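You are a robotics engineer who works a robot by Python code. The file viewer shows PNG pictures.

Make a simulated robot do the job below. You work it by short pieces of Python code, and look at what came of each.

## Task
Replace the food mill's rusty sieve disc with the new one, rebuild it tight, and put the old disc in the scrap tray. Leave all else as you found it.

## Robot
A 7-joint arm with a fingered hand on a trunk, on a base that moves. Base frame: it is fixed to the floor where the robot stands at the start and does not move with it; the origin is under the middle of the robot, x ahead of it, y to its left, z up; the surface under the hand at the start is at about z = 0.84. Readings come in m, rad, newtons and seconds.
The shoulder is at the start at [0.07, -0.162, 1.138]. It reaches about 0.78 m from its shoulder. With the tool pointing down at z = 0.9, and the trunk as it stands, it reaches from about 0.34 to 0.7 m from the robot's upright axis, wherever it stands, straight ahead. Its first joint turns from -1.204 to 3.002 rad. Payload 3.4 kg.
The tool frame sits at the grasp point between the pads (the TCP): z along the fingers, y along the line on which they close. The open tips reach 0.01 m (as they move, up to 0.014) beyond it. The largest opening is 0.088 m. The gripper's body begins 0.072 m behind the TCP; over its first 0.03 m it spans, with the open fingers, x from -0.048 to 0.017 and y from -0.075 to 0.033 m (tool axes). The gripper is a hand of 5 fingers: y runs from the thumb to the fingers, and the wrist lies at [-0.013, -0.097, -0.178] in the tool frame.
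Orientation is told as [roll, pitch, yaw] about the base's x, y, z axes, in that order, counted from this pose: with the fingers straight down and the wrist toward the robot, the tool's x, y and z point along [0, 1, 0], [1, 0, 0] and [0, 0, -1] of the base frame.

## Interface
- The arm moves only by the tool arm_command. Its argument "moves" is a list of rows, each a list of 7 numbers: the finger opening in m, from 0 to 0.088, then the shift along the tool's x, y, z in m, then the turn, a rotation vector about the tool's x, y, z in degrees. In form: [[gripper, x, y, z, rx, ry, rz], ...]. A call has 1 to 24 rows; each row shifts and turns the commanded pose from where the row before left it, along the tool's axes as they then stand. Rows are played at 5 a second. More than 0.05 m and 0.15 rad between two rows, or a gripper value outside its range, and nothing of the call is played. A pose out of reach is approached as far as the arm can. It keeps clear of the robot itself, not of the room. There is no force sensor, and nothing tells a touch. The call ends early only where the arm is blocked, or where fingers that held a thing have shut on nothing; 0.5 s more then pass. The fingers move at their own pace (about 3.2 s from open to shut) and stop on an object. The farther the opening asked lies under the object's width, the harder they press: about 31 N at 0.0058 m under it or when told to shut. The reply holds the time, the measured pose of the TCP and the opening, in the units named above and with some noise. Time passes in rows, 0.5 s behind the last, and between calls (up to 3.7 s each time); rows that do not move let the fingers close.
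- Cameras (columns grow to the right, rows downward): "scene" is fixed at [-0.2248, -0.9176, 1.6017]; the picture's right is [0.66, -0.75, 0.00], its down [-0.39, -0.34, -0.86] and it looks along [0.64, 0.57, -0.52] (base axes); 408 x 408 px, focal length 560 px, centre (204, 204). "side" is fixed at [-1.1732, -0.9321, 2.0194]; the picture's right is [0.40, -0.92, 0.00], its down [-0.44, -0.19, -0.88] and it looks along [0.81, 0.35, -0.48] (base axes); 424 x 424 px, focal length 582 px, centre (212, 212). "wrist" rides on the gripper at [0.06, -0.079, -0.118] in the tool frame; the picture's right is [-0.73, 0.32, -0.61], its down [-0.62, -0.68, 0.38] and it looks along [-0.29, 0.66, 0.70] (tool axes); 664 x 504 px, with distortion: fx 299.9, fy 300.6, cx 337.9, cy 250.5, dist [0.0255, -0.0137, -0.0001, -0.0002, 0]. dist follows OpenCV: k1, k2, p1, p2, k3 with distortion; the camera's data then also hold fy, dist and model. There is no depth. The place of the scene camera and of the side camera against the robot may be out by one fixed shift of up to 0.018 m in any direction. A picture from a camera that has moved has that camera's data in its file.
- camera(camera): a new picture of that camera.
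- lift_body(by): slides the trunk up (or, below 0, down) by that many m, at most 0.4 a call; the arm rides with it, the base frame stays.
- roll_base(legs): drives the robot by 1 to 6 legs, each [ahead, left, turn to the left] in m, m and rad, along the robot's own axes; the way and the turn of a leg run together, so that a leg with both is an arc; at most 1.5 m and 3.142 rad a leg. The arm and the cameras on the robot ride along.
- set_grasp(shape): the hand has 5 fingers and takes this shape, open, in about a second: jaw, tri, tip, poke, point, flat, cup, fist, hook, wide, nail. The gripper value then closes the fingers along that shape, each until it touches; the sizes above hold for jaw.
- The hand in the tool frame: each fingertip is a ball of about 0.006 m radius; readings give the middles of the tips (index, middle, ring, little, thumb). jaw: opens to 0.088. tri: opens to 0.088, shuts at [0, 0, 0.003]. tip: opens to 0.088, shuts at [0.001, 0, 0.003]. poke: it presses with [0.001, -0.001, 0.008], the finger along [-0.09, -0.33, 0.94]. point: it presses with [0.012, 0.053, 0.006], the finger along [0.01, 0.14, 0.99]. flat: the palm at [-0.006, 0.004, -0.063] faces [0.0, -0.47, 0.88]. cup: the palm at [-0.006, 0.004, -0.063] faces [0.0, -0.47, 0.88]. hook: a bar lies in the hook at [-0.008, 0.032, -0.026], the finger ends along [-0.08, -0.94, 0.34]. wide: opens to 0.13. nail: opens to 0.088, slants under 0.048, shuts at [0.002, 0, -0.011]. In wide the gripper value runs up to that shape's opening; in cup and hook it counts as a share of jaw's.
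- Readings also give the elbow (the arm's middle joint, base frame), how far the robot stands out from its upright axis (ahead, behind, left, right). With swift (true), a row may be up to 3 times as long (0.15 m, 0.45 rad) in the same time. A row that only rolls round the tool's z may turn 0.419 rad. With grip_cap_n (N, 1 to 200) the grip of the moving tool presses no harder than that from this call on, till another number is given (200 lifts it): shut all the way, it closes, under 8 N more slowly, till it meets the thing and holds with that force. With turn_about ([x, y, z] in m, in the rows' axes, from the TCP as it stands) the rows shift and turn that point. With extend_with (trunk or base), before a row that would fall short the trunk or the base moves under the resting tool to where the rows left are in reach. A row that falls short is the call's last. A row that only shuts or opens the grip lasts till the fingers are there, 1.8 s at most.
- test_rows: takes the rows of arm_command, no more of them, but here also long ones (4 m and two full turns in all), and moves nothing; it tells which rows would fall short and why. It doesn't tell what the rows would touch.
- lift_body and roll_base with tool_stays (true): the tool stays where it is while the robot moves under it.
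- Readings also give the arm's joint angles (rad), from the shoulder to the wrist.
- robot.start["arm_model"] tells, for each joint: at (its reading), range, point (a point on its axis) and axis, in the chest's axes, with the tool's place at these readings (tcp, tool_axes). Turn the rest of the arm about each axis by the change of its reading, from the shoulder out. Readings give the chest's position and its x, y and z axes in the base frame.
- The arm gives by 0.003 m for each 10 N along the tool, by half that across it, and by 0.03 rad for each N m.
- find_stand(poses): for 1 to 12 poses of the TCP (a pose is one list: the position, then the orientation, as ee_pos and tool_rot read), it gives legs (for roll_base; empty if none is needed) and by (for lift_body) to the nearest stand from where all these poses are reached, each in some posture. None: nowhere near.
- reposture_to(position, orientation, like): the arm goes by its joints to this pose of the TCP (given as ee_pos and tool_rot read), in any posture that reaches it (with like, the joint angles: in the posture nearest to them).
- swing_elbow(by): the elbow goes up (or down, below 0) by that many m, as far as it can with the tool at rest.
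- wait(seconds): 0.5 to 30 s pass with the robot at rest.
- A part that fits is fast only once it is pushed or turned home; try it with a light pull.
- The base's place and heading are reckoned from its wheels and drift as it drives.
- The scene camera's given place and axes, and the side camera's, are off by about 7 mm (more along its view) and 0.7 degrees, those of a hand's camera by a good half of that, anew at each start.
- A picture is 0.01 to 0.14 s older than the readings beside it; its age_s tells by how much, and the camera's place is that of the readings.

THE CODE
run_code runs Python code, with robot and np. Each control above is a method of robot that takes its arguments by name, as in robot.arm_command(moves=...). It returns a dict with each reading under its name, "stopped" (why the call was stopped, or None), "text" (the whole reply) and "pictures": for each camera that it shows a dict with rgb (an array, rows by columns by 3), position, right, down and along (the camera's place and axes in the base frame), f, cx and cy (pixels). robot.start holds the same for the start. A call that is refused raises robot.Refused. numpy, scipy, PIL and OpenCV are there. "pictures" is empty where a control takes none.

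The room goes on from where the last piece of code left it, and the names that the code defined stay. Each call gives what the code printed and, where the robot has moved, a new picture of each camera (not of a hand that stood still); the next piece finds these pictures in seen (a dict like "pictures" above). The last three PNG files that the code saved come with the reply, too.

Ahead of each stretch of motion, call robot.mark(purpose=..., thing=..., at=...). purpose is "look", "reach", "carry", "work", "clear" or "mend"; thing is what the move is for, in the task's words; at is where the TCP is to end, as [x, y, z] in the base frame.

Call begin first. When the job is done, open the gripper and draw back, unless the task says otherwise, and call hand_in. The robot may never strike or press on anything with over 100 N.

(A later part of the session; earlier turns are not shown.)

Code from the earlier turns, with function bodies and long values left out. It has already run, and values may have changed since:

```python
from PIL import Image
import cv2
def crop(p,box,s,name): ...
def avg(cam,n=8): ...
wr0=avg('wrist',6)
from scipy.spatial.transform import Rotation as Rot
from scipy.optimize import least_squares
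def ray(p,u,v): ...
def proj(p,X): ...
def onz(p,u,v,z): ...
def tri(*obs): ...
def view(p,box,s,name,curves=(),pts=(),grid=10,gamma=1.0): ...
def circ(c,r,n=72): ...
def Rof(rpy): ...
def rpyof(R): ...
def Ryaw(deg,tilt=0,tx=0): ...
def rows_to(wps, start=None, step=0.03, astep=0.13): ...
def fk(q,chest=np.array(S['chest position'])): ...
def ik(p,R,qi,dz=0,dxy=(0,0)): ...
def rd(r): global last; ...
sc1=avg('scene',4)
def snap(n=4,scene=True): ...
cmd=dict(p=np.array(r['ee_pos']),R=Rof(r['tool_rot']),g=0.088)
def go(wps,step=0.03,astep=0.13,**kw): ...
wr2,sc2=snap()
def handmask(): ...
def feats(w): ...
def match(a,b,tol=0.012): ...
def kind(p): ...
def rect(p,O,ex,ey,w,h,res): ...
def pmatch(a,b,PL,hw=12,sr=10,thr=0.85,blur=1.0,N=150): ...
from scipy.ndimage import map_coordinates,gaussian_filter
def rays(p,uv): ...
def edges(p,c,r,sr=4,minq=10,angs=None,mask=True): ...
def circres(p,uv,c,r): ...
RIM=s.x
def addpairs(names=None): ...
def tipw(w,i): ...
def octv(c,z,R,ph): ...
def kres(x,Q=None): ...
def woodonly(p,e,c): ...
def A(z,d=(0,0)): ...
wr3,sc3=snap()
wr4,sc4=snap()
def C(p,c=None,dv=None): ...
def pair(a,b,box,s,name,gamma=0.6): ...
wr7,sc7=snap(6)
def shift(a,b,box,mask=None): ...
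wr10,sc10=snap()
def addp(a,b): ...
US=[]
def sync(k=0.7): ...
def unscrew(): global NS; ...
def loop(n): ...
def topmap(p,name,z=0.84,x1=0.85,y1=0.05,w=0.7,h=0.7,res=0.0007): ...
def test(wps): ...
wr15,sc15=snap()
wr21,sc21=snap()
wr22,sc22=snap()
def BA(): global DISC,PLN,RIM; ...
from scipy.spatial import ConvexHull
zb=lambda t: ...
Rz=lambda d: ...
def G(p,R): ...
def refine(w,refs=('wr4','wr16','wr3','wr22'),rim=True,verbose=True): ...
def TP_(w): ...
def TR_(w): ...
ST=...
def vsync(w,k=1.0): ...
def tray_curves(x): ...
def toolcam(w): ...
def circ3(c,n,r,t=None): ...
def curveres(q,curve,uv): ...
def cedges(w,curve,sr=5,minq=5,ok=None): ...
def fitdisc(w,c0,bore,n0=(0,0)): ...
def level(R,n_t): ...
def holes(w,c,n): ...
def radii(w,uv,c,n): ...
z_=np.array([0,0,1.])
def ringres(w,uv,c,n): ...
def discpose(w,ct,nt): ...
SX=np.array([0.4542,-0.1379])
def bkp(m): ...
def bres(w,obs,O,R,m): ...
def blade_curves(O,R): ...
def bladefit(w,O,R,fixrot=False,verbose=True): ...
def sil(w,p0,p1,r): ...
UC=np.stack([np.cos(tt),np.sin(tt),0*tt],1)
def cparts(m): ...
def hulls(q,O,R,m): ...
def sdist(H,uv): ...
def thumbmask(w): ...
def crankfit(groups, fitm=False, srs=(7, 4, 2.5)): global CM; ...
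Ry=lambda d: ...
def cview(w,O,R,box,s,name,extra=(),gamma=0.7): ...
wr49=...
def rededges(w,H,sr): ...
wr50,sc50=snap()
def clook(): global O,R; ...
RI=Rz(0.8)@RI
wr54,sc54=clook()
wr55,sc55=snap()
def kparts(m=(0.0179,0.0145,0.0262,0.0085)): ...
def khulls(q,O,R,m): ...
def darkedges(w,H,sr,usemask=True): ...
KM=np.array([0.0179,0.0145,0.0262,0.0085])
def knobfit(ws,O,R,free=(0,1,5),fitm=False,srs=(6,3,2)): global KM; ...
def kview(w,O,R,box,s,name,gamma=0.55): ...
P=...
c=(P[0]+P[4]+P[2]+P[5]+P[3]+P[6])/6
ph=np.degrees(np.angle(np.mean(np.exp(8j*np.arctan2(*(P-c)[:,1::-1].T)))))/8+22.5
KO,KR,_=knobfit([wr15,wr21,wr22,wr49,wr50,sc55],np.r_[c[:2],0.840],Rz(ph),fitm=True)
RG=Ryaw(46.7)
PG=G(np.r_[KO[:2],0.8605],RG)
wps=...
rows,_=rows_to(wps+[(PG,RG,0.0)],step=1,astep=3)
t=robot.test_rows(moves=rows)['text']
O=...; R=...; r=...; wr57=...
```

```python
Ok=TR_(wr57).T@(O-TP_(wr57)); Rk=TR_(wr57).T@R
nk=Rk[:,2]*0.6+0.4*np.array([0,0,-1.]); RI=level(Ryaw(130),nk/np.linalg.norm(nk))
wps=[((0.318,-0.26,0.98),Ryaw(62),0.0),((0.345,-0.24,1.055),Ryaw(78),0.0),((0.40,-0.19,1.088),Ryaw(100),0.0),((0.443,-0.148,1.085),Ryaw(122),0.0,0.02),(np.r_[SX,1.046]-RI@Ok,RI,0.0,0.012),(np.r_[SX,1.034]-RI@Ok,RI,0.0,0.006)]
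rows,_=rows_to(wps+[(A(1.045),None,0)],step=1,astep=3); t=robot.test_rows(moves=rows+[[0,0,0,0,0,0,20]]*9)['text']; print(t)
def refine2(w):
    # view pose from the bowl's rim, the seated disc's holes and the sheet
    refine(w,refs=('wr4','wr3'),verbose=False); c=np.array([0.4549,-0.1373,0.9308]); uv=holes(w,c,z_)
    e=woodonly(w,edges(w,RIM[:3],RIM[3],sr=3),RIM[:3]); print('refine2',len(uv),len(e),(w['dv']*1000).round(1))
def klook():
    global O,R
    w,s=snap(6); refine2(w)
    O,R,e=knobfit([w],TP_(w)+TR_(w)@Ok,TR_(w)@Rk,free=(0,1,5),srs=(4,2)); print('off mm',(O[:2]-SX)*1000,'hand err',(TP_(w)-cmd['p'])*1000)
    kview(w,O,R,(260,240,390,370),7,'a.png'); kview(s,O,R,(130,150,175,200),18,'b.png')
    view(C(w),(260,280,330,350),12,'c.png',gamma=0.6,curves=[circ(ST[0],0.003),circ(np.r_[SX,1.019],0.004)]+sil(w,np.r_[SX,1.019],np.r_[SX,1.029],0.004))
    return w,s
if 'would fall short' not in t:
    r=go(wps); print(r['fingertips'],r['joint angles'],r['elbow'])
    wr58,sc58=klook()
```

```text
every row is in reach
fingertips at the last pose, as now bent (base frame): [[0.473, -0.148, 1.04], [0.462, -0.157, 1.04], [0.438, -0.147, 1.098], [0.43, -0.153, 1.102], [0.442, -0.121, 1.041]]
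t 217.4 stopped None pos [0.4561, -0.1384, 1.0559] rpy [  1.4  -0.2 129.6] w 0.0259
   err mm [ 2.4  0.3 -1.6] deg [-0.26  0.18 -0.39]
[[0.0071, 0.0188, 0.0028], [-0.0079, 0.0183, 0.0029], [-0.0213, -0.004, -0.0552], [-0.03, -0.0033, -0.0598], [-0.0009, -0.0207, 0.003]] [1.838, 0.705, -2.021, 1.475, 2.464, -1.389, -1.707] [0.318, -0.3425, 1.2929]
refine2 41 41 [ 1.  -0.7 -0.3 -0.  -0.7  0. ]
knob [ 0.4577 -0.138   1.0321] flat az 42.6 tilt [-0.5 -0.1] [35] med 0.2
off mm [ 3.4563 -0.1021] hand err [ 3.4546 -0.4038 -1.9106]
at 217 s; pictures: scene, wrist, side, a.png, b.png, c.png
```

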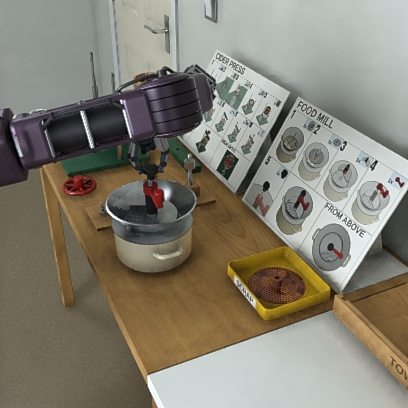

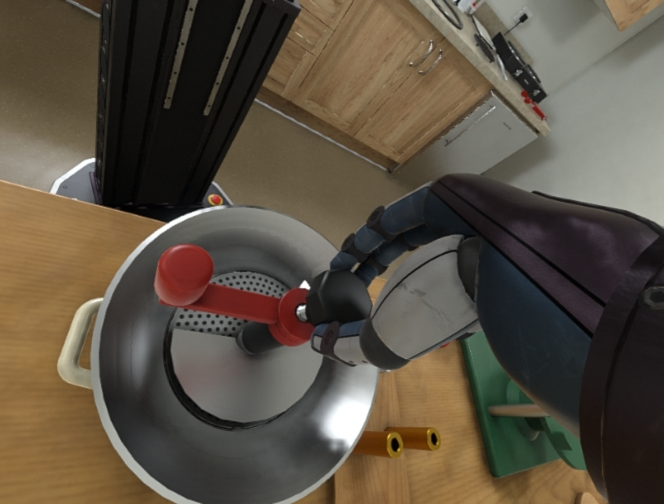

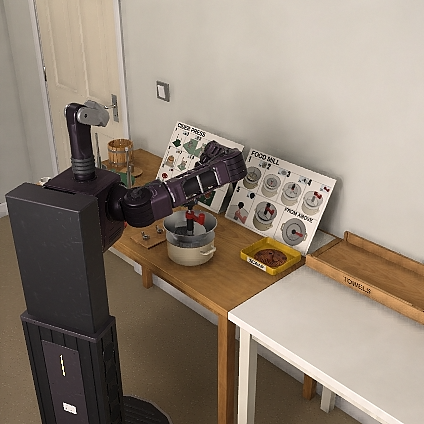

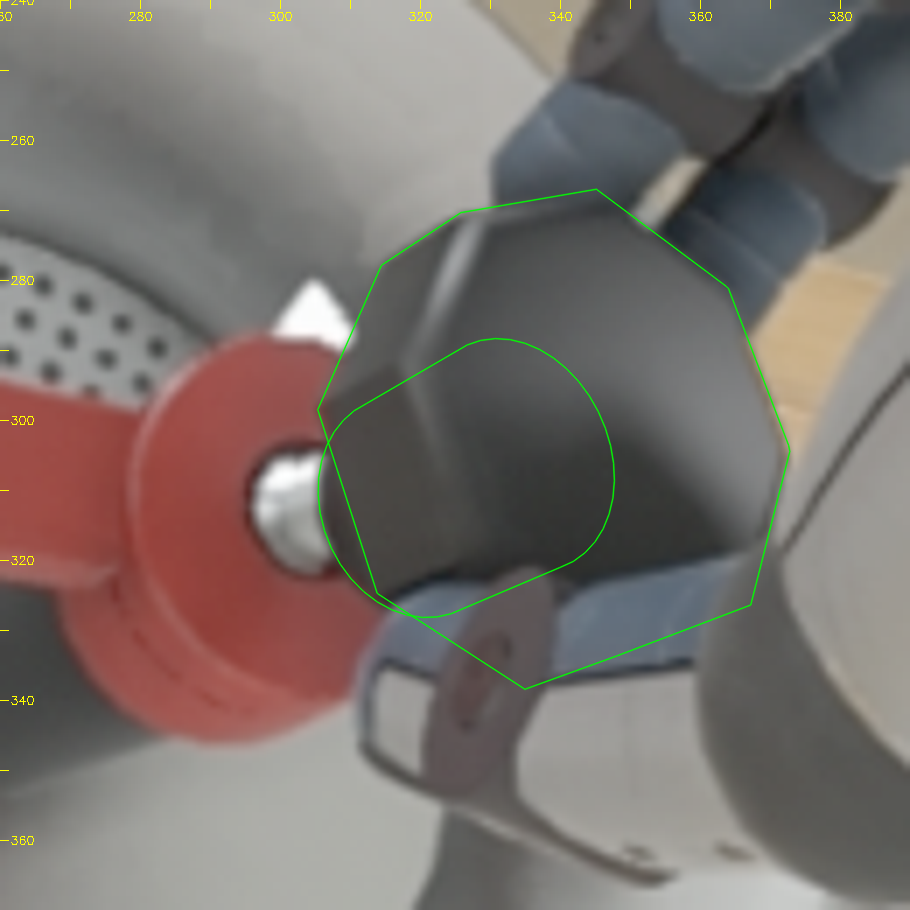

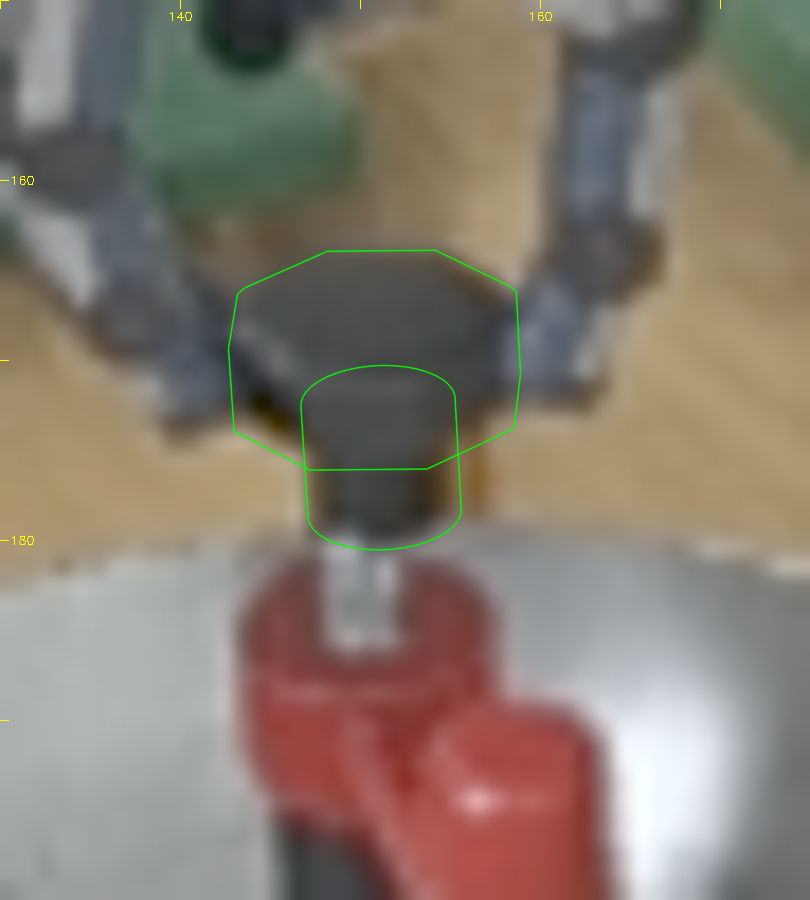

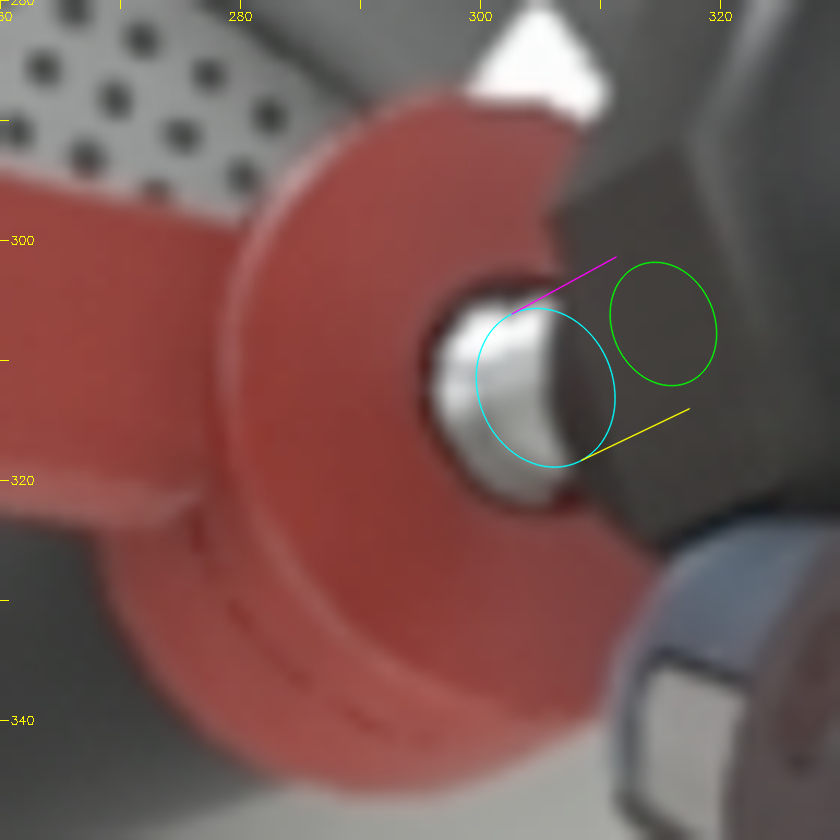

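```python
vsync(wr58); Rk=TR_(wr58).T@R
r=go([(cmd['p']+[-0.0035,0.0003,-0.0005],None,0.0,0.002)])
wr59,sc59=klook()
```

```text
vsync mm [ 3.5 -0.4 -1.9]
t 218.3 stopped None pos [0.4546, -0.1373, 1.0551] rpy [  1.4  -0.2 129.6] w 0.0258
   err mm [ 1.   1.5 -0. ] deg [-0.13  0.11 -0.2 ]
refine2 38 36 [-0.4 -1.3  0.3 -0.1  0.4  0. ]
knob [ 0.4546 -0.1376  1.0318] flat az 41.7 tilt [-0.4 -0.1] [35] med 0.22
off mm [0.44   0.2777] hand err [0.5978 0.1638 0.2643]
at 218 s; pictures: scene, wrist, side, a.png, b.png, c.png
```

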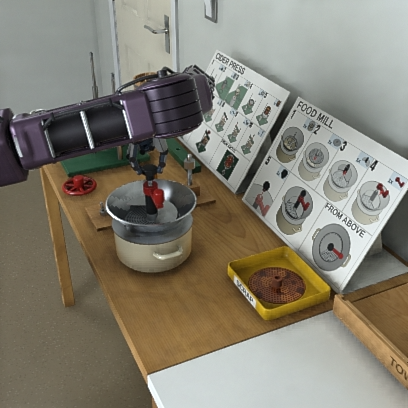

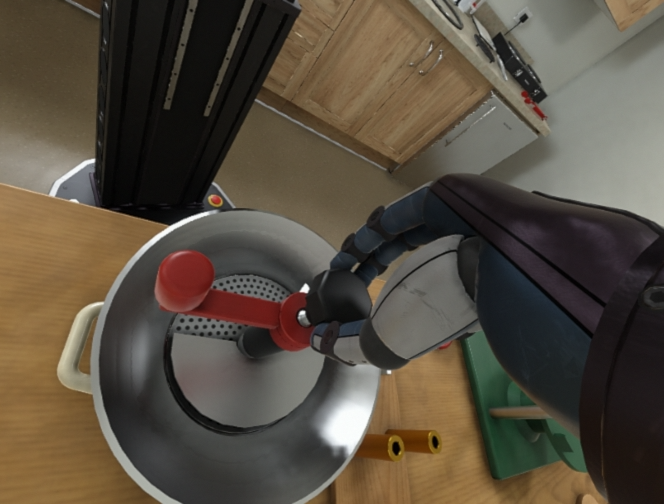

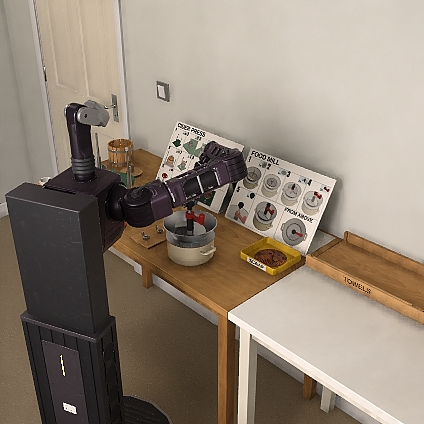

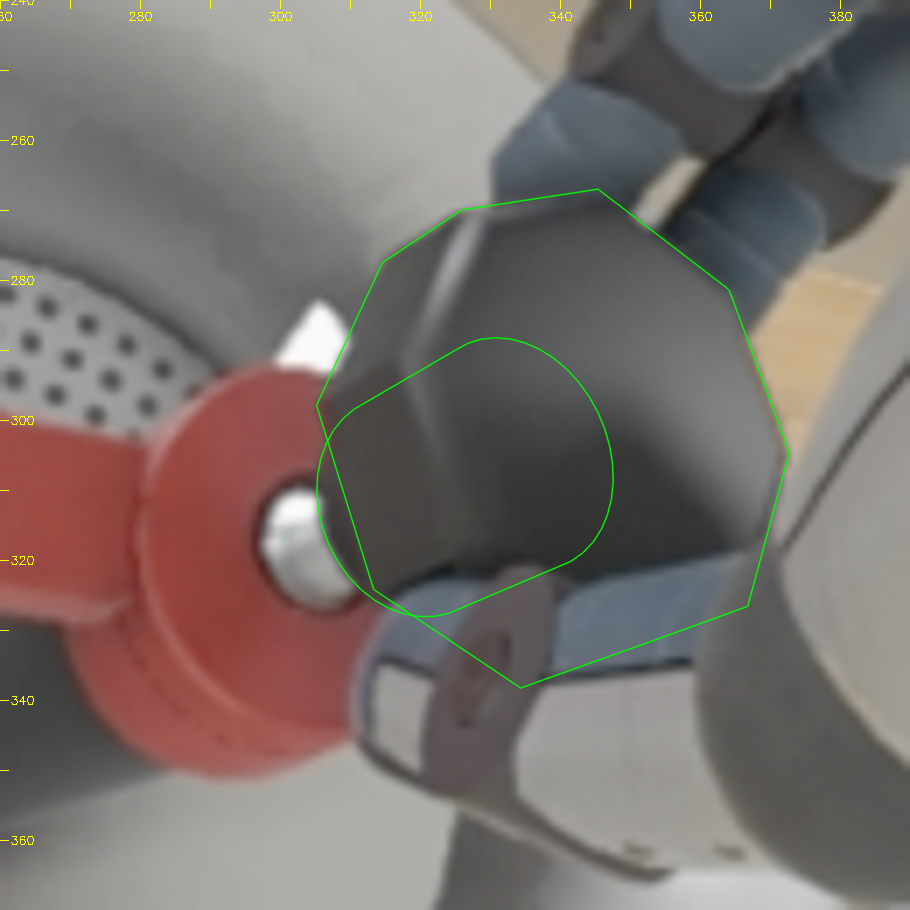

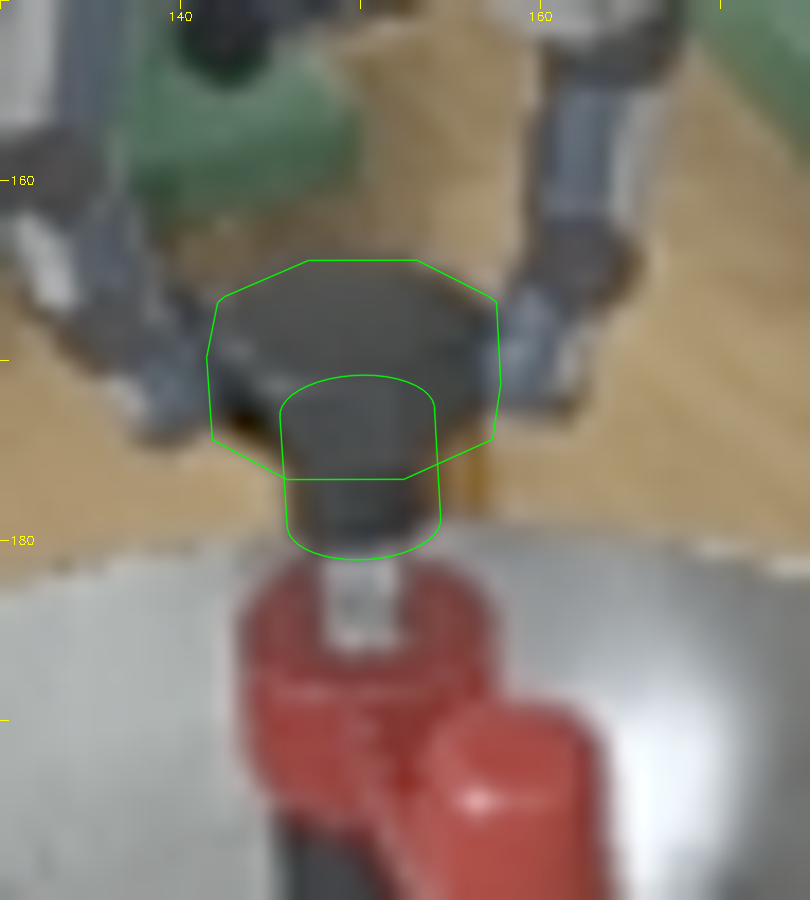

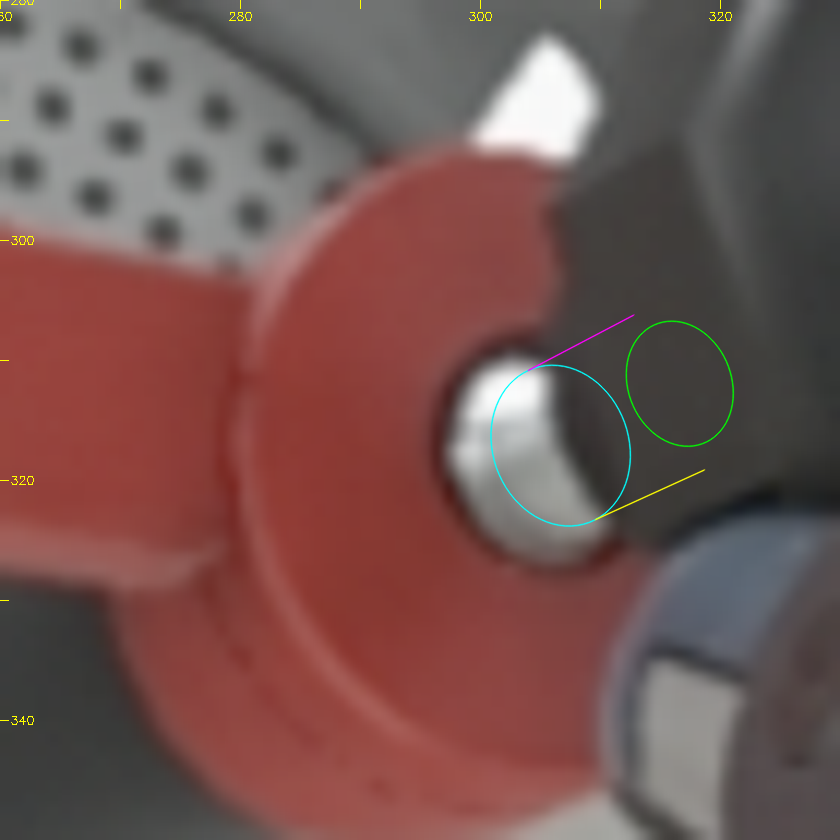

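```python
r=go([(cmd['p']+[-0.0003,-0.0003,-0.009],None,0.0,0.0015)]); print(r['fingertips'])
wr60,sc60=klook(); print('knob top px vs stroke 3',shift(sc10,sc60,(145,165,155,177)))
```

```text
t 220.0 stopped None pos [0.4529, -0.1374, 1.049] rpy [  1.1  -0.2 129.7] w 0.0264
   err mm [-0.4  1.7  2.9] deg [ 0.06 -0.03 -0.14]
[[0.0069, 0.0172, 0.0029], [-0.0079, 0.0183, 0.0029], [-0.0213, -0.004, -0.0552], [-0.03, -0.0033, -0.0598], [0.0001, -0.0221, 0.002]]
refine2 38 37 [ 0.6 -1.  -1.7  0.7  1.6 -0. ]
knob [ 0.4544 -0.1374  1.0238] flat az 41.4 tilt [-0.5 -0.3] [30] med 0.09
off mm [0.1737 0.484 ] hand err [0.1617 0.6747 1.1977]
knob top px vs stroke 3 [ 0.3376 -1.2894]
at 220 s; pictures: scene, wrist, side, a.png, b.png, c.png
```

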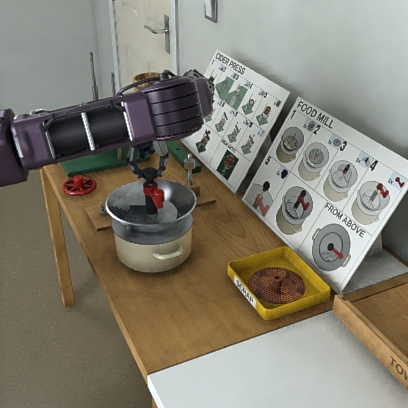

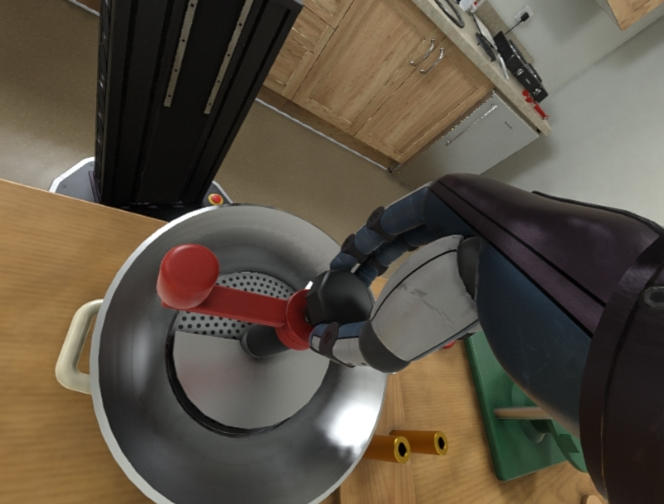

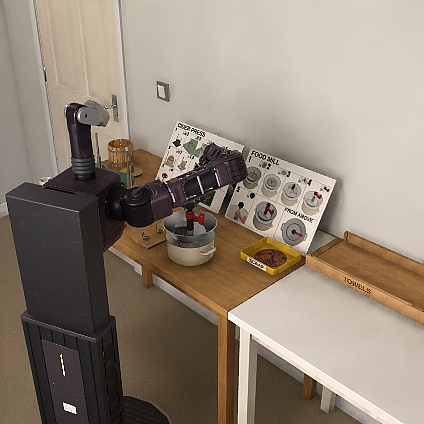

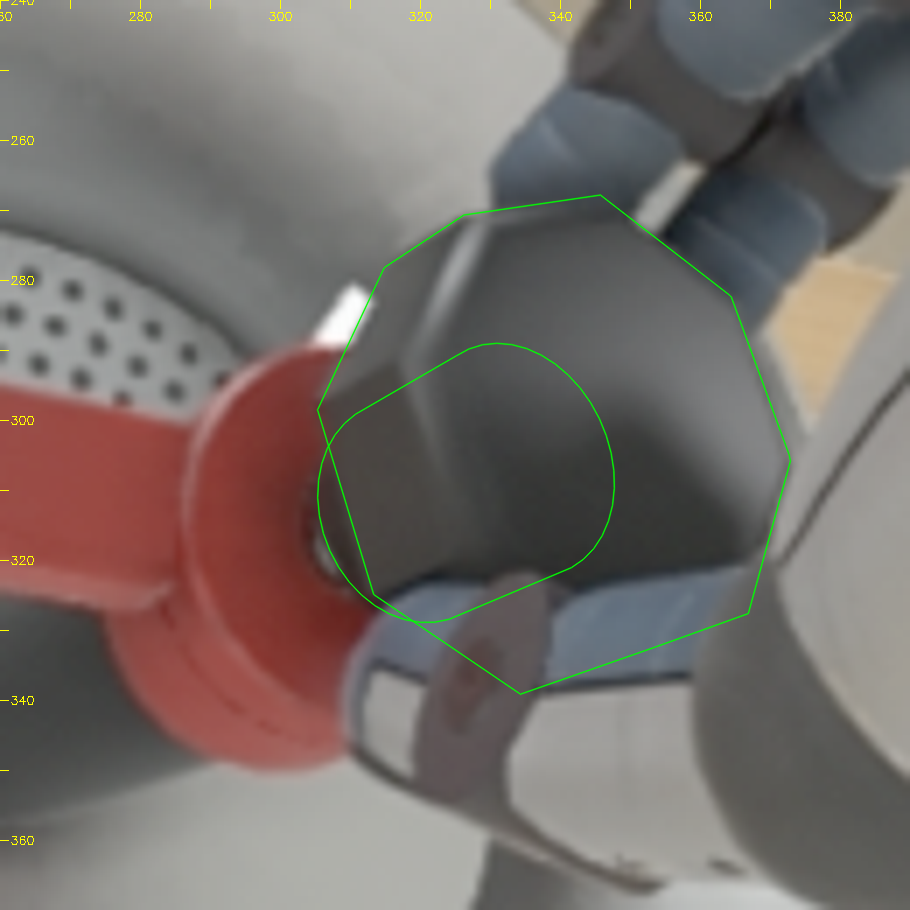

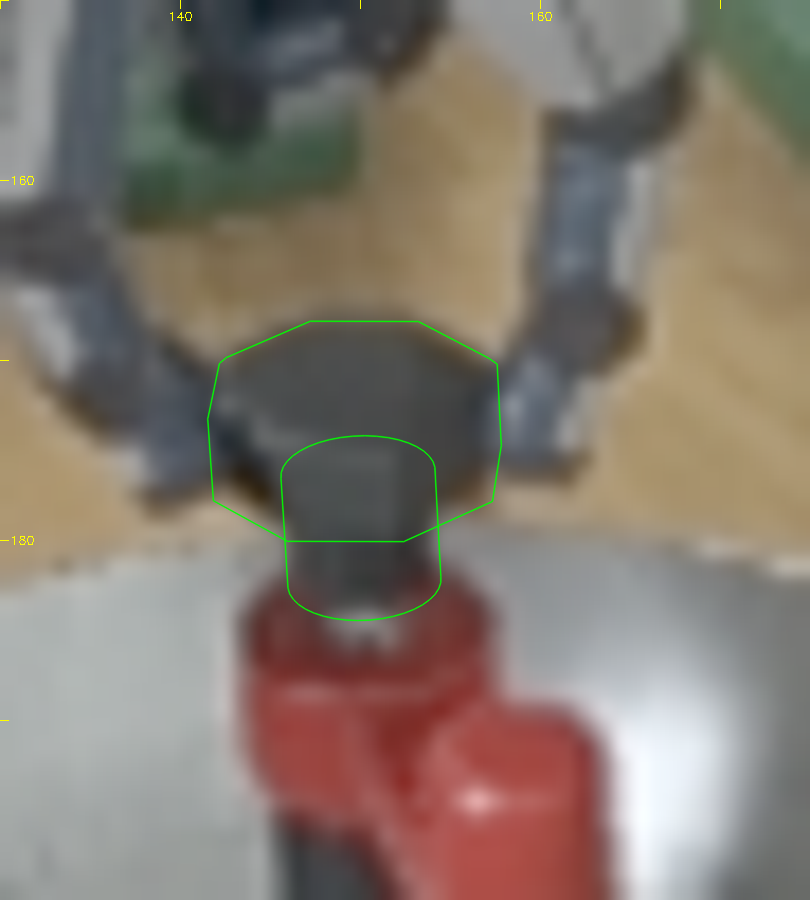

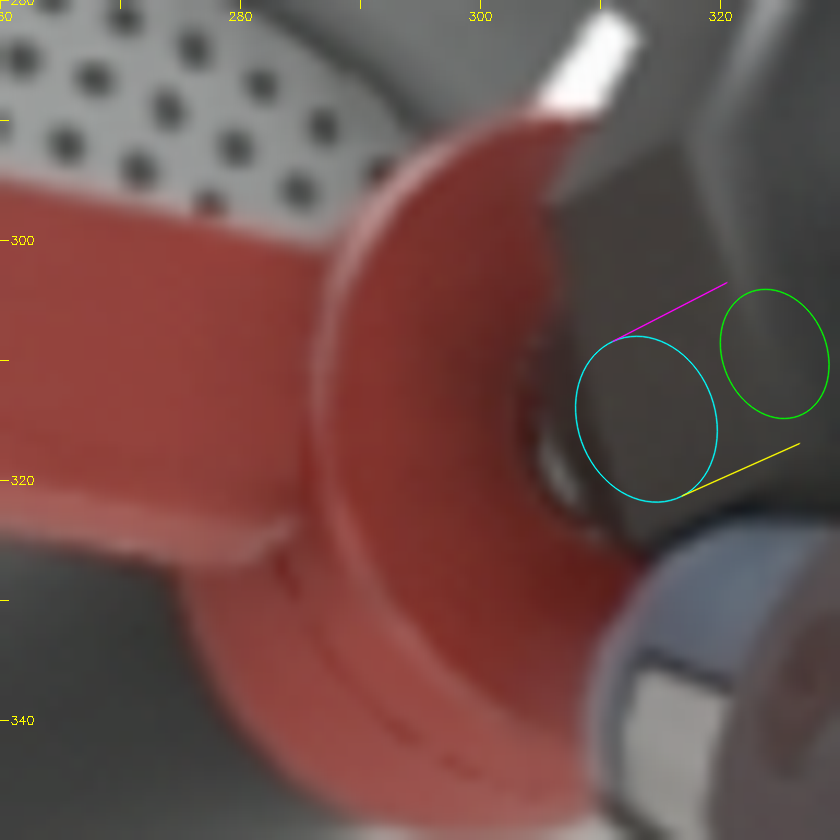

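```python
robot.mark(purpose='work',thing='black knob of the food mill (screw tight)',at=list(A(1.042)))
p0=cmd['p'].copy(); R1=cmd['R'].copy(); c=np.r_[SX,0]
def about(d,dz): return (c+Rz(d)@(p0-c)+[0,0,dz],Rz(d)@R1,0.0)
r=go([about(-45,-0.0002),about(-90,-0.0003),about(-135,-0.0005),about(-180,-0.0006)],astep=0.2,grip_cap_n=20); print(r['fingertips'])
wr61,sc61=snap(6); refine(wr61)
O,R,e=knobfit([wr61],A(1.024),Rz(-49),free=(2,5)); print('hand err',(TP_(wr61)-cmd['p'])*1000)
for i,u in enumerate(US):
    refine(u[0],verbose=False); print('after unscrew stroke',i+3,end=' '); knobfit([u[0]],A(1.019+0.000625*(i+3)),Rz(-50),free=(2,5))
kview(wr61,O,R,(260,240,390,370),7,'a.png')
```

```text
t 223.6 stopped None pos [0.4533, -0.1363, 1.0469] rpy [  1.5  -0.2 -50.3] w 0.0249
   err mm [-1.8  0.4  1.4] deg [ 0.2  -0.2  -0.11]
[[0.0057, 0.0194, 0.0021], [-0.0088, 0.0194, 0.0033], [-0.0213, -0.004, -0.0552], [-0.03, -0.0033, -0.0598], [0.002, -0.0203, 0.0016]]
refine 109 62 dv mm/mrad [ 0.5 -0.8 -0.5  1.  -0.2  0.2] med 0.04
knob [ 0.4543 -0.1379  1.0235] flat az 36.2 tilt [0. 0.] [50] med 0.26
hand err [-1.2665 -0.3783  0.9244]
after unscrew stroke 3 knob [ 0.4543 -0.1379  1.0211] flat az 38.8 tilt [0. 0.] [67] med 0.23
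after unscrew stroke 4 knob [ 0.4543 -0.1379  1.0217] flat az 33.3 tilt [0. 0.] [71] med 0.21
after unscrew stroke 5 knob [ 0.4543 -0.1379  1.0223] flat az 30.6 tilt [0. 0.] [71] med 0.22
after unscrew stroke 6 knob [ 0.4543 -0.1379  1.0229] flat az 27.6 tilt [0. 0.] [66] med 0.11
after unscrew stroke 7 knob [ 0.4543 -0.1379  1.0235] flat az 25.6 tilt [0. 0.] [77] med 0.17
after unscrew stroke 8 knob [ 0.4543 -0.1379  1.0242] flat az 25.9 tilt [0. 0.] [75] med 0.2
at 224 s; pictures: scene, wrist, side, a.png
```

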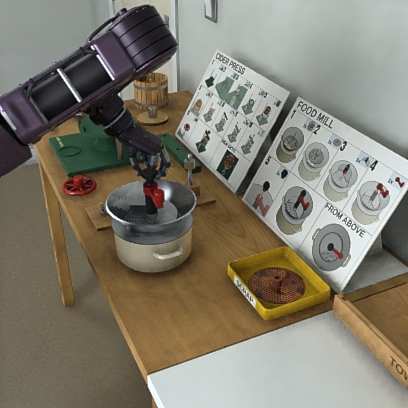

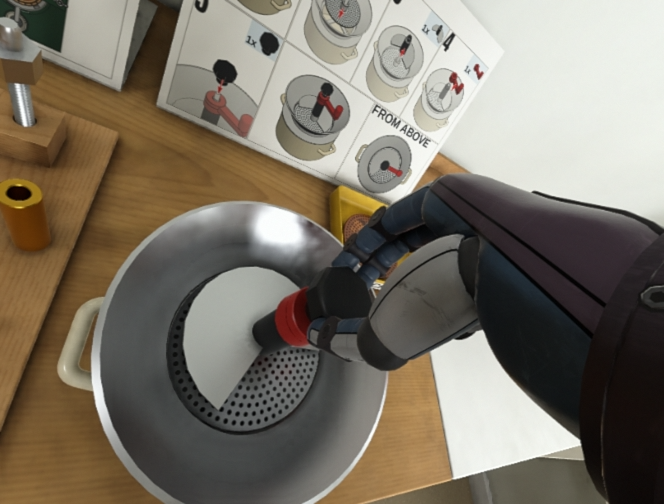

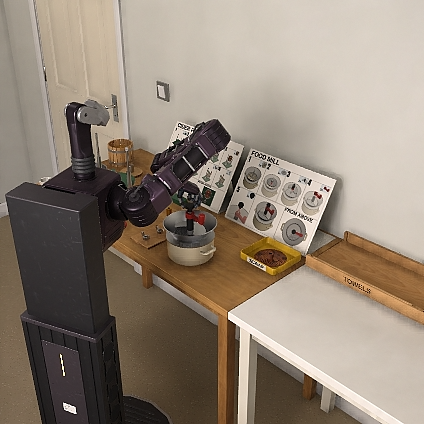

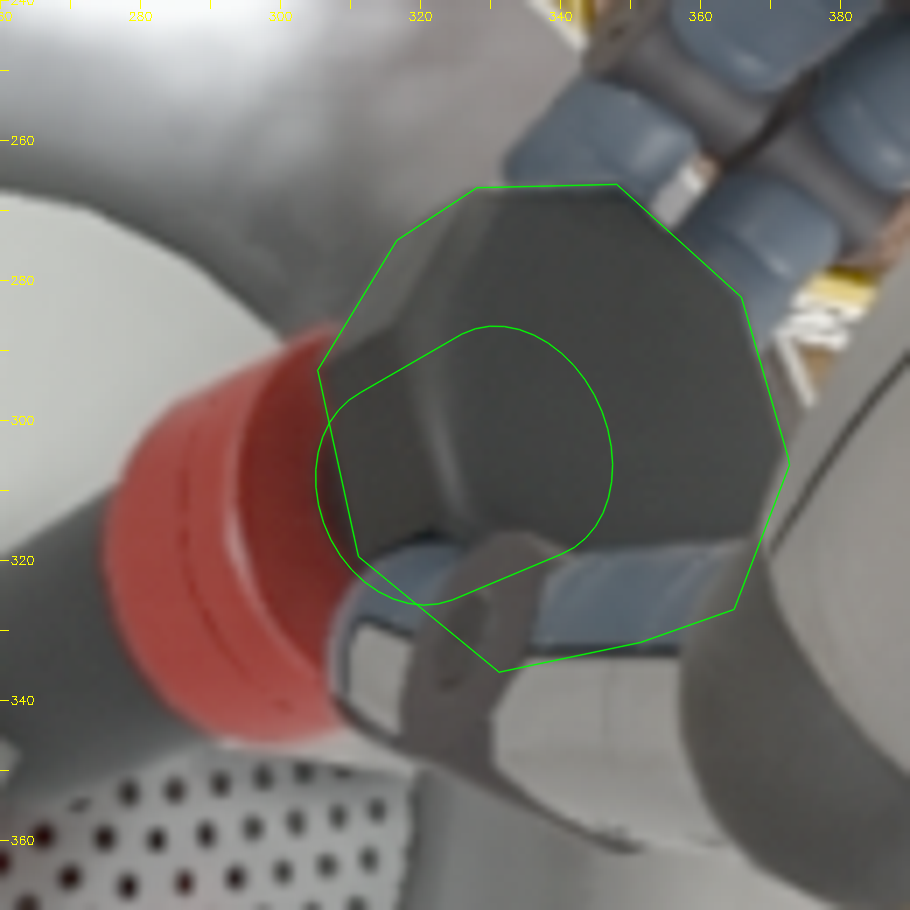

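```python
print(cmd)
print({k:v for k,v in last.items() if k not in ('pictures',)})
w,s=snap(2)
from PIL import Image
Image.fromarray(np.clip(w['rgb'],0,255).astype(np.uint8)).save('w_now.png')
Image.fromarray(np.clip(s['rgb'],0,255).astype(np.uint8)).resize((816,816)).save('s_now.png')
```

```text
{'p': array([ 0.4551, -0.1367,  1.0455]), 'R': array([[ 0.7681,  0.6401,  0.0184],
       [ 0.64  , -0.7683,  0.0108],
       [ 0.0211,  0.0035, -0.9998]]), 'g': 0.0}
{'stopped': None, 'text': "time: 223.6\nee_pos: [0.4533, -0.1363, 1.0469]\ntool_rot: [0.026, -0.003, -0.878]\nwidth: 0.0249\nshape: tri\nfingertips: [[0.0057, 0.0194, 0.0021], [-0.0088, 0.0194, 0.0033], [-0.0213, -0.004, -0.0552], [-0.03, -0.0033, -0.0598], [0.002, -0.0203, 0.0016]]\njoint angles: [2.129, 0.457, -2.309, 2.164, 1.309, -1.417, 2.525]\nelbow: [0.3244, -0.2791, 1.3757]\njoints allow a turn about the tool's z of: [1.047, -1.571]\ntrunk travel left (down, up): [-0.725, 0.215]\nrobot x, y, heading: [-0.0015, -0.0001, -0.001]\nstands out: [0.491, 0.261, 0.261, 0.354]\nchest position: [0.0009, -0.0029, 1.2391]\nchest axes: [[1.0, -0.0001, -0.0009], [0.0001, 1.0, 0.0023], [0.0009, -0.0023, 1.0]]", 'time': 223.6, 'ee_pos': [0.4533, -0.1363, 1.0469], 'tool_rot': [0.026, -0.003, -0.878], 'width': 0.0249, 'shape': 'tri', 'fingertips': [[0.0057, 0.0194, 0.0021], [-0.0088, 0.0194, 0.0033], [-0.0213, -0.004, -0.0552], [-0.03, -0.0033, -0.0598], [0.002, -0.0203, 0.0016]], 'joint angles': [2.129, 0.457, -2.309, 2.164, 1.309, -1.417, 2.525], 'elbow': [0.3244, -0.2791, 1.3757], "joints allow a turn about the tool's z of": [1.047, -1.571], 'trunk travel left (down, up)': [-0.725, 0.215], 'robot x, y, heading': [-0.0015, -0.0001, -0.001], 'stands out': [0.491, 0.261, 0.261, 0.354], 'chest position': [0.0009, -0.0029,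 1.2391], 'chest axes': [[1.0, -0.0001, -0.0009], [0.0001, 1.0, 0.0023], [0.0009, -0.0023, 1.0]]}
at 224 s; pictures: w_now.png, s_now.png
```

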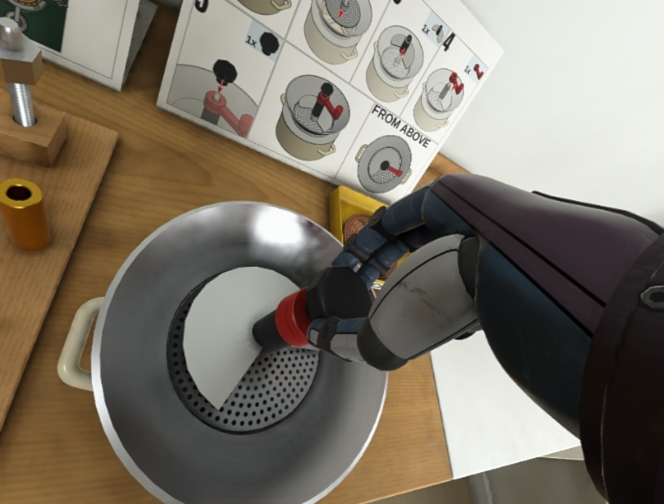

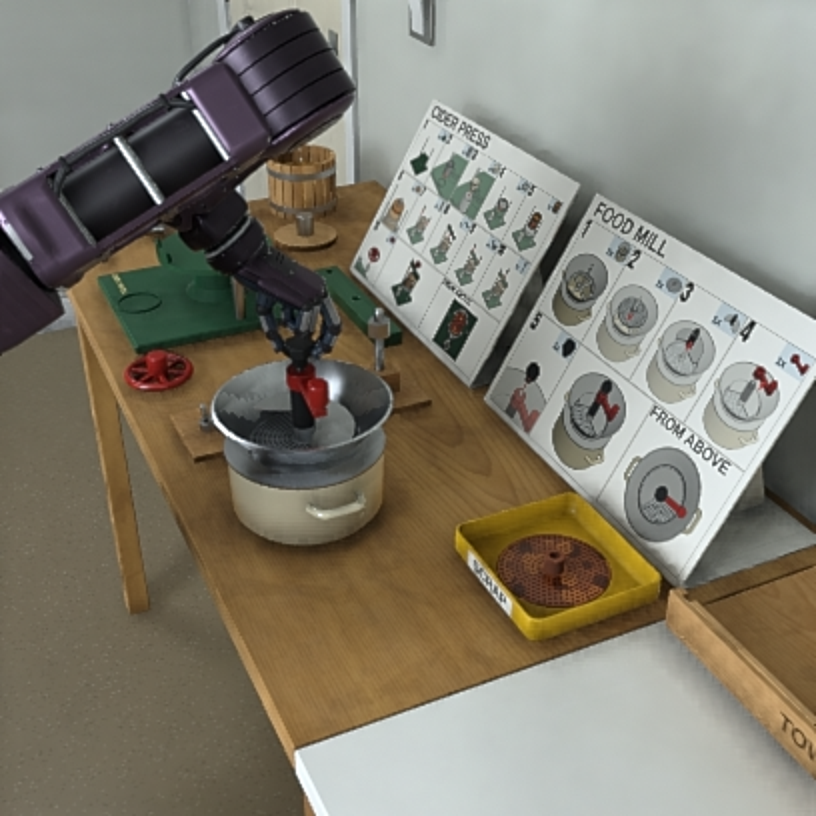

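```python
def windback(z,y0,y1):
    mid=(y0+y1)/2
    return go([(A(z),None,0.052)]+3*[(None,None,0.052)]+[(None,Ryaw(mid),None),(None,Ryaw(y1),None)],astep=0.27)
def stroke(z,y0,y1,cap=20,astep=0.23):
    mid=(y0+y1)/2; dz=0.00125*(y1-y0)/360
    return go([(None,None,0.0),(A(z+dz/2),Ryaw(mid),None),(A(z+dz),Ryaw(y1),None)],astep=astep,grip_cap_n=cap)
robot.mark(purpose='work',thing='black knob of the food mill (screw tight)',at=list(map(float,A(1.045))))
r=windback(1.0455,-50,126)
print(last['ee_pos'],np.degrees(last['tool_rot']),last['width'])
w62,s62=snap(3)
```

```text
t 227.4 stopped None pos [0.4526, -0.1361, 1.0462] rpy [ -0.2  -0.6 126.2] w 0.0532
   err mm [-1.7  1.8  0.7] deg [0.6  0.15 0.22]
[0.4526, -0.1361, 1.0462] [ -0.2292  -0.573  126.2226] 0.0532
at 227 s; pictures: scene, wrist, side
```

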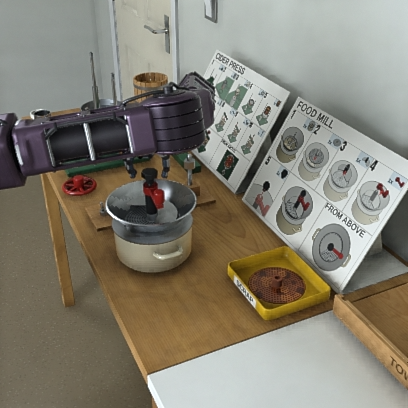

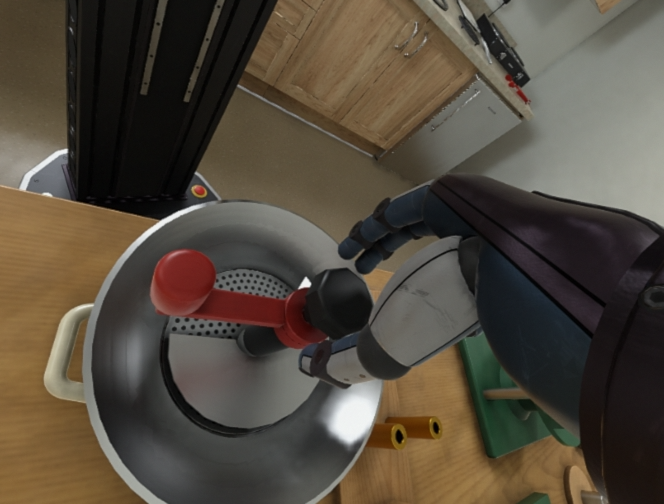

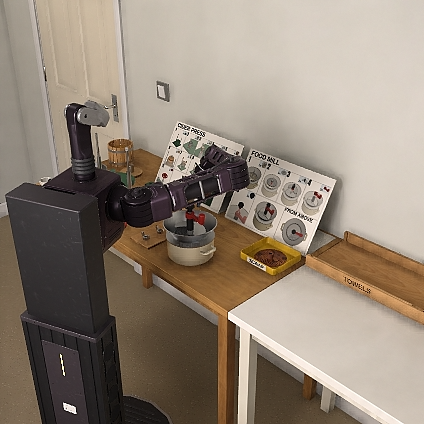

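```python
sync(0.7)
def stroke(z,y0,y1,cap=20,astep=0.23):
    mid=(y0+y1)/2; dz=0.00125*(y1-y0)/360
    return go([(A(z),Ryaw(y0),0.04),(None,None,0.0),(A(z+dz/2),Ryaw(mid),None),(A(z+dz),Ryaw(y1),None)],astep=astep,grip_cap_n=cap)
r=stroke(1.0452,126,-54)
w63,s63=snap(3); refine(w63)
print(TP_(w63))
O,Rk,e=knobfit([w63],A(1.0229),Rz(36),free=(2,5)); print(e)
kview(w63,O,Rk,np.array((260,230,420,380)),5,'k.png')
print(shift(sc1,s63,(150,245,190,275)))
```

```text
t 232.1 stopped None pos [0.4538, -0.1389, 1.0431] rpy [  0.3  -0.3 -54.1] w 0.0236
   err mm [-0.5 -1.  -1.5] deg [-0.03 -0.45 -0.14]
refine 97 63 dv mm/mrad [ 0.1  0.5  0.6 -1.2 -1.1  2.3] med 0.07
[ 0.4539 -0.1384  1.0437]
knob [ 0.4543 -0.1379  1.0228] flat az 35.8 tilt [0. 0.] [51] med 0.26
0.3813816443836112
[-0.0268 -0.0198]
at 232 s; pictures: scene, wrist, side, k.png
```

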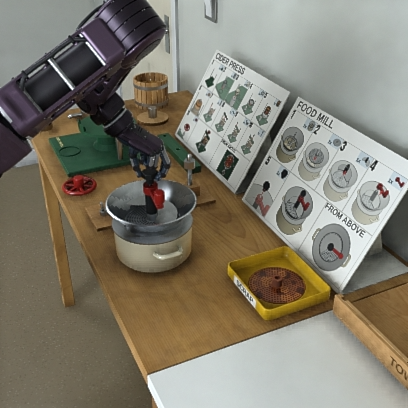

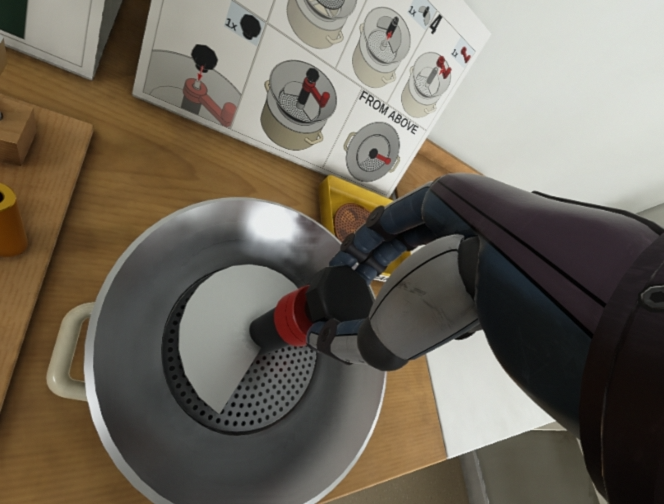

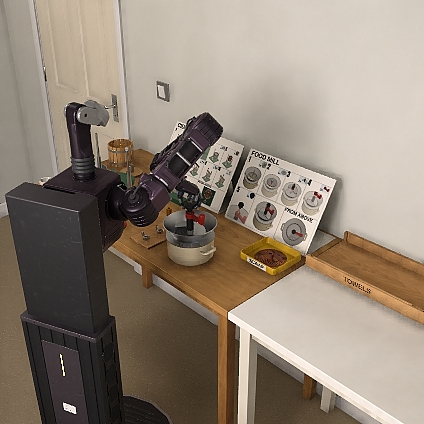

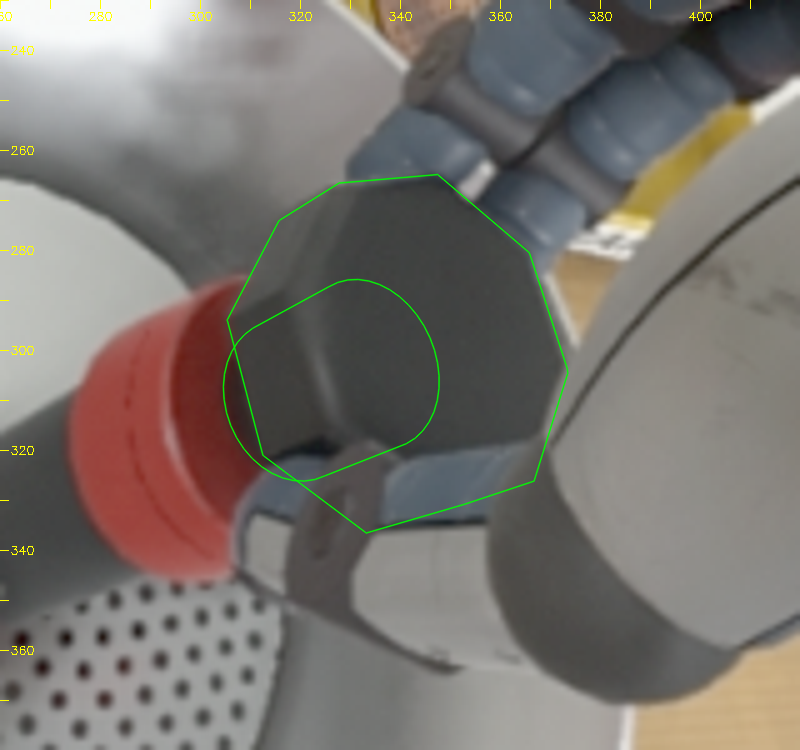

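```python
kz=O[2]; wlast=w63
def cycle(cap=20,y0=126,y1=-54,yfrom=-54):
    global kz,wlast,O,Rk,slast
    vsync(wlast,0.7)
    z=kz+0.0222
    mid=(y0+y1)/2; dz=0.00125*(y1-y0)/360
    r=go([(A(z),None,0.052)]+3*[(None,None,0.052)]+[(None,Ryaw((yfrom+y0)/2),None),(None,Ryaw(y0),None)],astep=0.27)
    if r['stopped']: return False
    e=np.array(last['ee_pos'])-cmd['p']
    if np.linalg.norm(e)>0.005: print('large error'); return False
    sync(0.6)
    r=stroke(z,y0,y1,cap=cap)
    wlast,slast=snap(3); refine(wlast)
    O,Rk,er=knobfit([wlast],A(kz+dz),Rz(y1%45),free=(2,5))
    print('  dz mm',round((O[2]-kz)*1000,2),'fit',round(er,2),'tcp',TP_(wlast),'pot',shift(sc1,slast,(150,245,190,275)))
    ok=(not r['stopped']) and abs(O[2]-kz-dz)<0.0004 and er<0.6
    kz=O[2]
    return ok
for i in range(3):
    if not cycle(): break
kview(wlast,O,Rk,np.array((260,230,420,380)),5,'k.png')
```

```text
vsync mm [-0.4 -0.5 -0.9]
t 235.8 stopped None pos [0.4552, -0.1376, 1.0447] rpy [  0.1  -0.3 125.8] w 0.0529
   err mm [ 0.9  0.3 -0.3] deg [ 0.2   0.21 -0.24]
t 240.5 stopped None pos [0.4542, -0.1384, 1.0451] rpy [ -0.1  -0.3 -53.7] w 0.0231
   err mm [-0.1 -0.5  0.7] deg [-0.3  -0.08  0.26]
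refine 99 58 dv mm/mrad [ 0.1  0.7  0.1  0.1 -1.8 -0.4] med 0.04
knob [ 0.4543 -0.1379  1.0222] flat az 36.4 tilt [0. 0.] [46] med 0.19
  dz mm -0.62 fit 0.26 tcp [ 0.4543 -0.1377  1.0452] pot [-0.0095 -0.0113]
vsync mm [0.  0.2 0.8]
t 245.1 stopped None pos [0.4537, -0.137, 1.0448] rpy [  0.2  -0.4 126. ] w 0.0513
   err mm [-0.6  0.9  0.4] deg [ 0.22  0.37 -0.01]
t 249.7 stopped None pos [0.4545, -0.1367, 1.0443] rpy [ -0.1   0.2 -54.2] w 0.0244
   err mm [0.2 1.2 0.5] deg [ 0.15  0.18 -0.2 ]
refine 96 59 dv mm/mrad [-0.3 -0.6  0.7  0.8 -1.6 -1.6] med 0.05
knob [ 0.4543 -0.1379  1.0216] flat az 37.9 tilt [0. 0.] [51] med 0.24
  dz mm -0.63 fit 0.24 tcp [ 0.4542 -0.1373  1.045 ] pot [-0.0209 -0.0051]
vsync mm [-0.1  0.6  1.2]
t 254.3 stopped None pos [0.4536, -0.137, 1.0444] rpy [  0.2   0.1 125.9] w 0.0533
   err mm [-0.7  0.9  0.6] deg [-0.19  0.07 -0.12]
t 258.9 stopped None pos [0.4549, -0.138, 1.043] rpy [ -0.1  -0.1 -54.1] w 0.0228
   err mm [ 0.6 -0.1 -0.2] deg [-0.16  0.03 -0.09]
refine 98 58 dv mm/mrad [ 0.4  0.4  0.4 -0.4 -1.3  1.2] med 0.06
knob [ 0.4543 -0.1379  1.0208] flat az 40.1 tilt [0. 0.] [52] med 0.16
  dz mm -0.78 fit 0.27 tcp [ 0.4553 -0.1376  1.0434] pot [-0.021  -0.0007]
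at 259 s; pictures: scene, wrist, side, k.png
```

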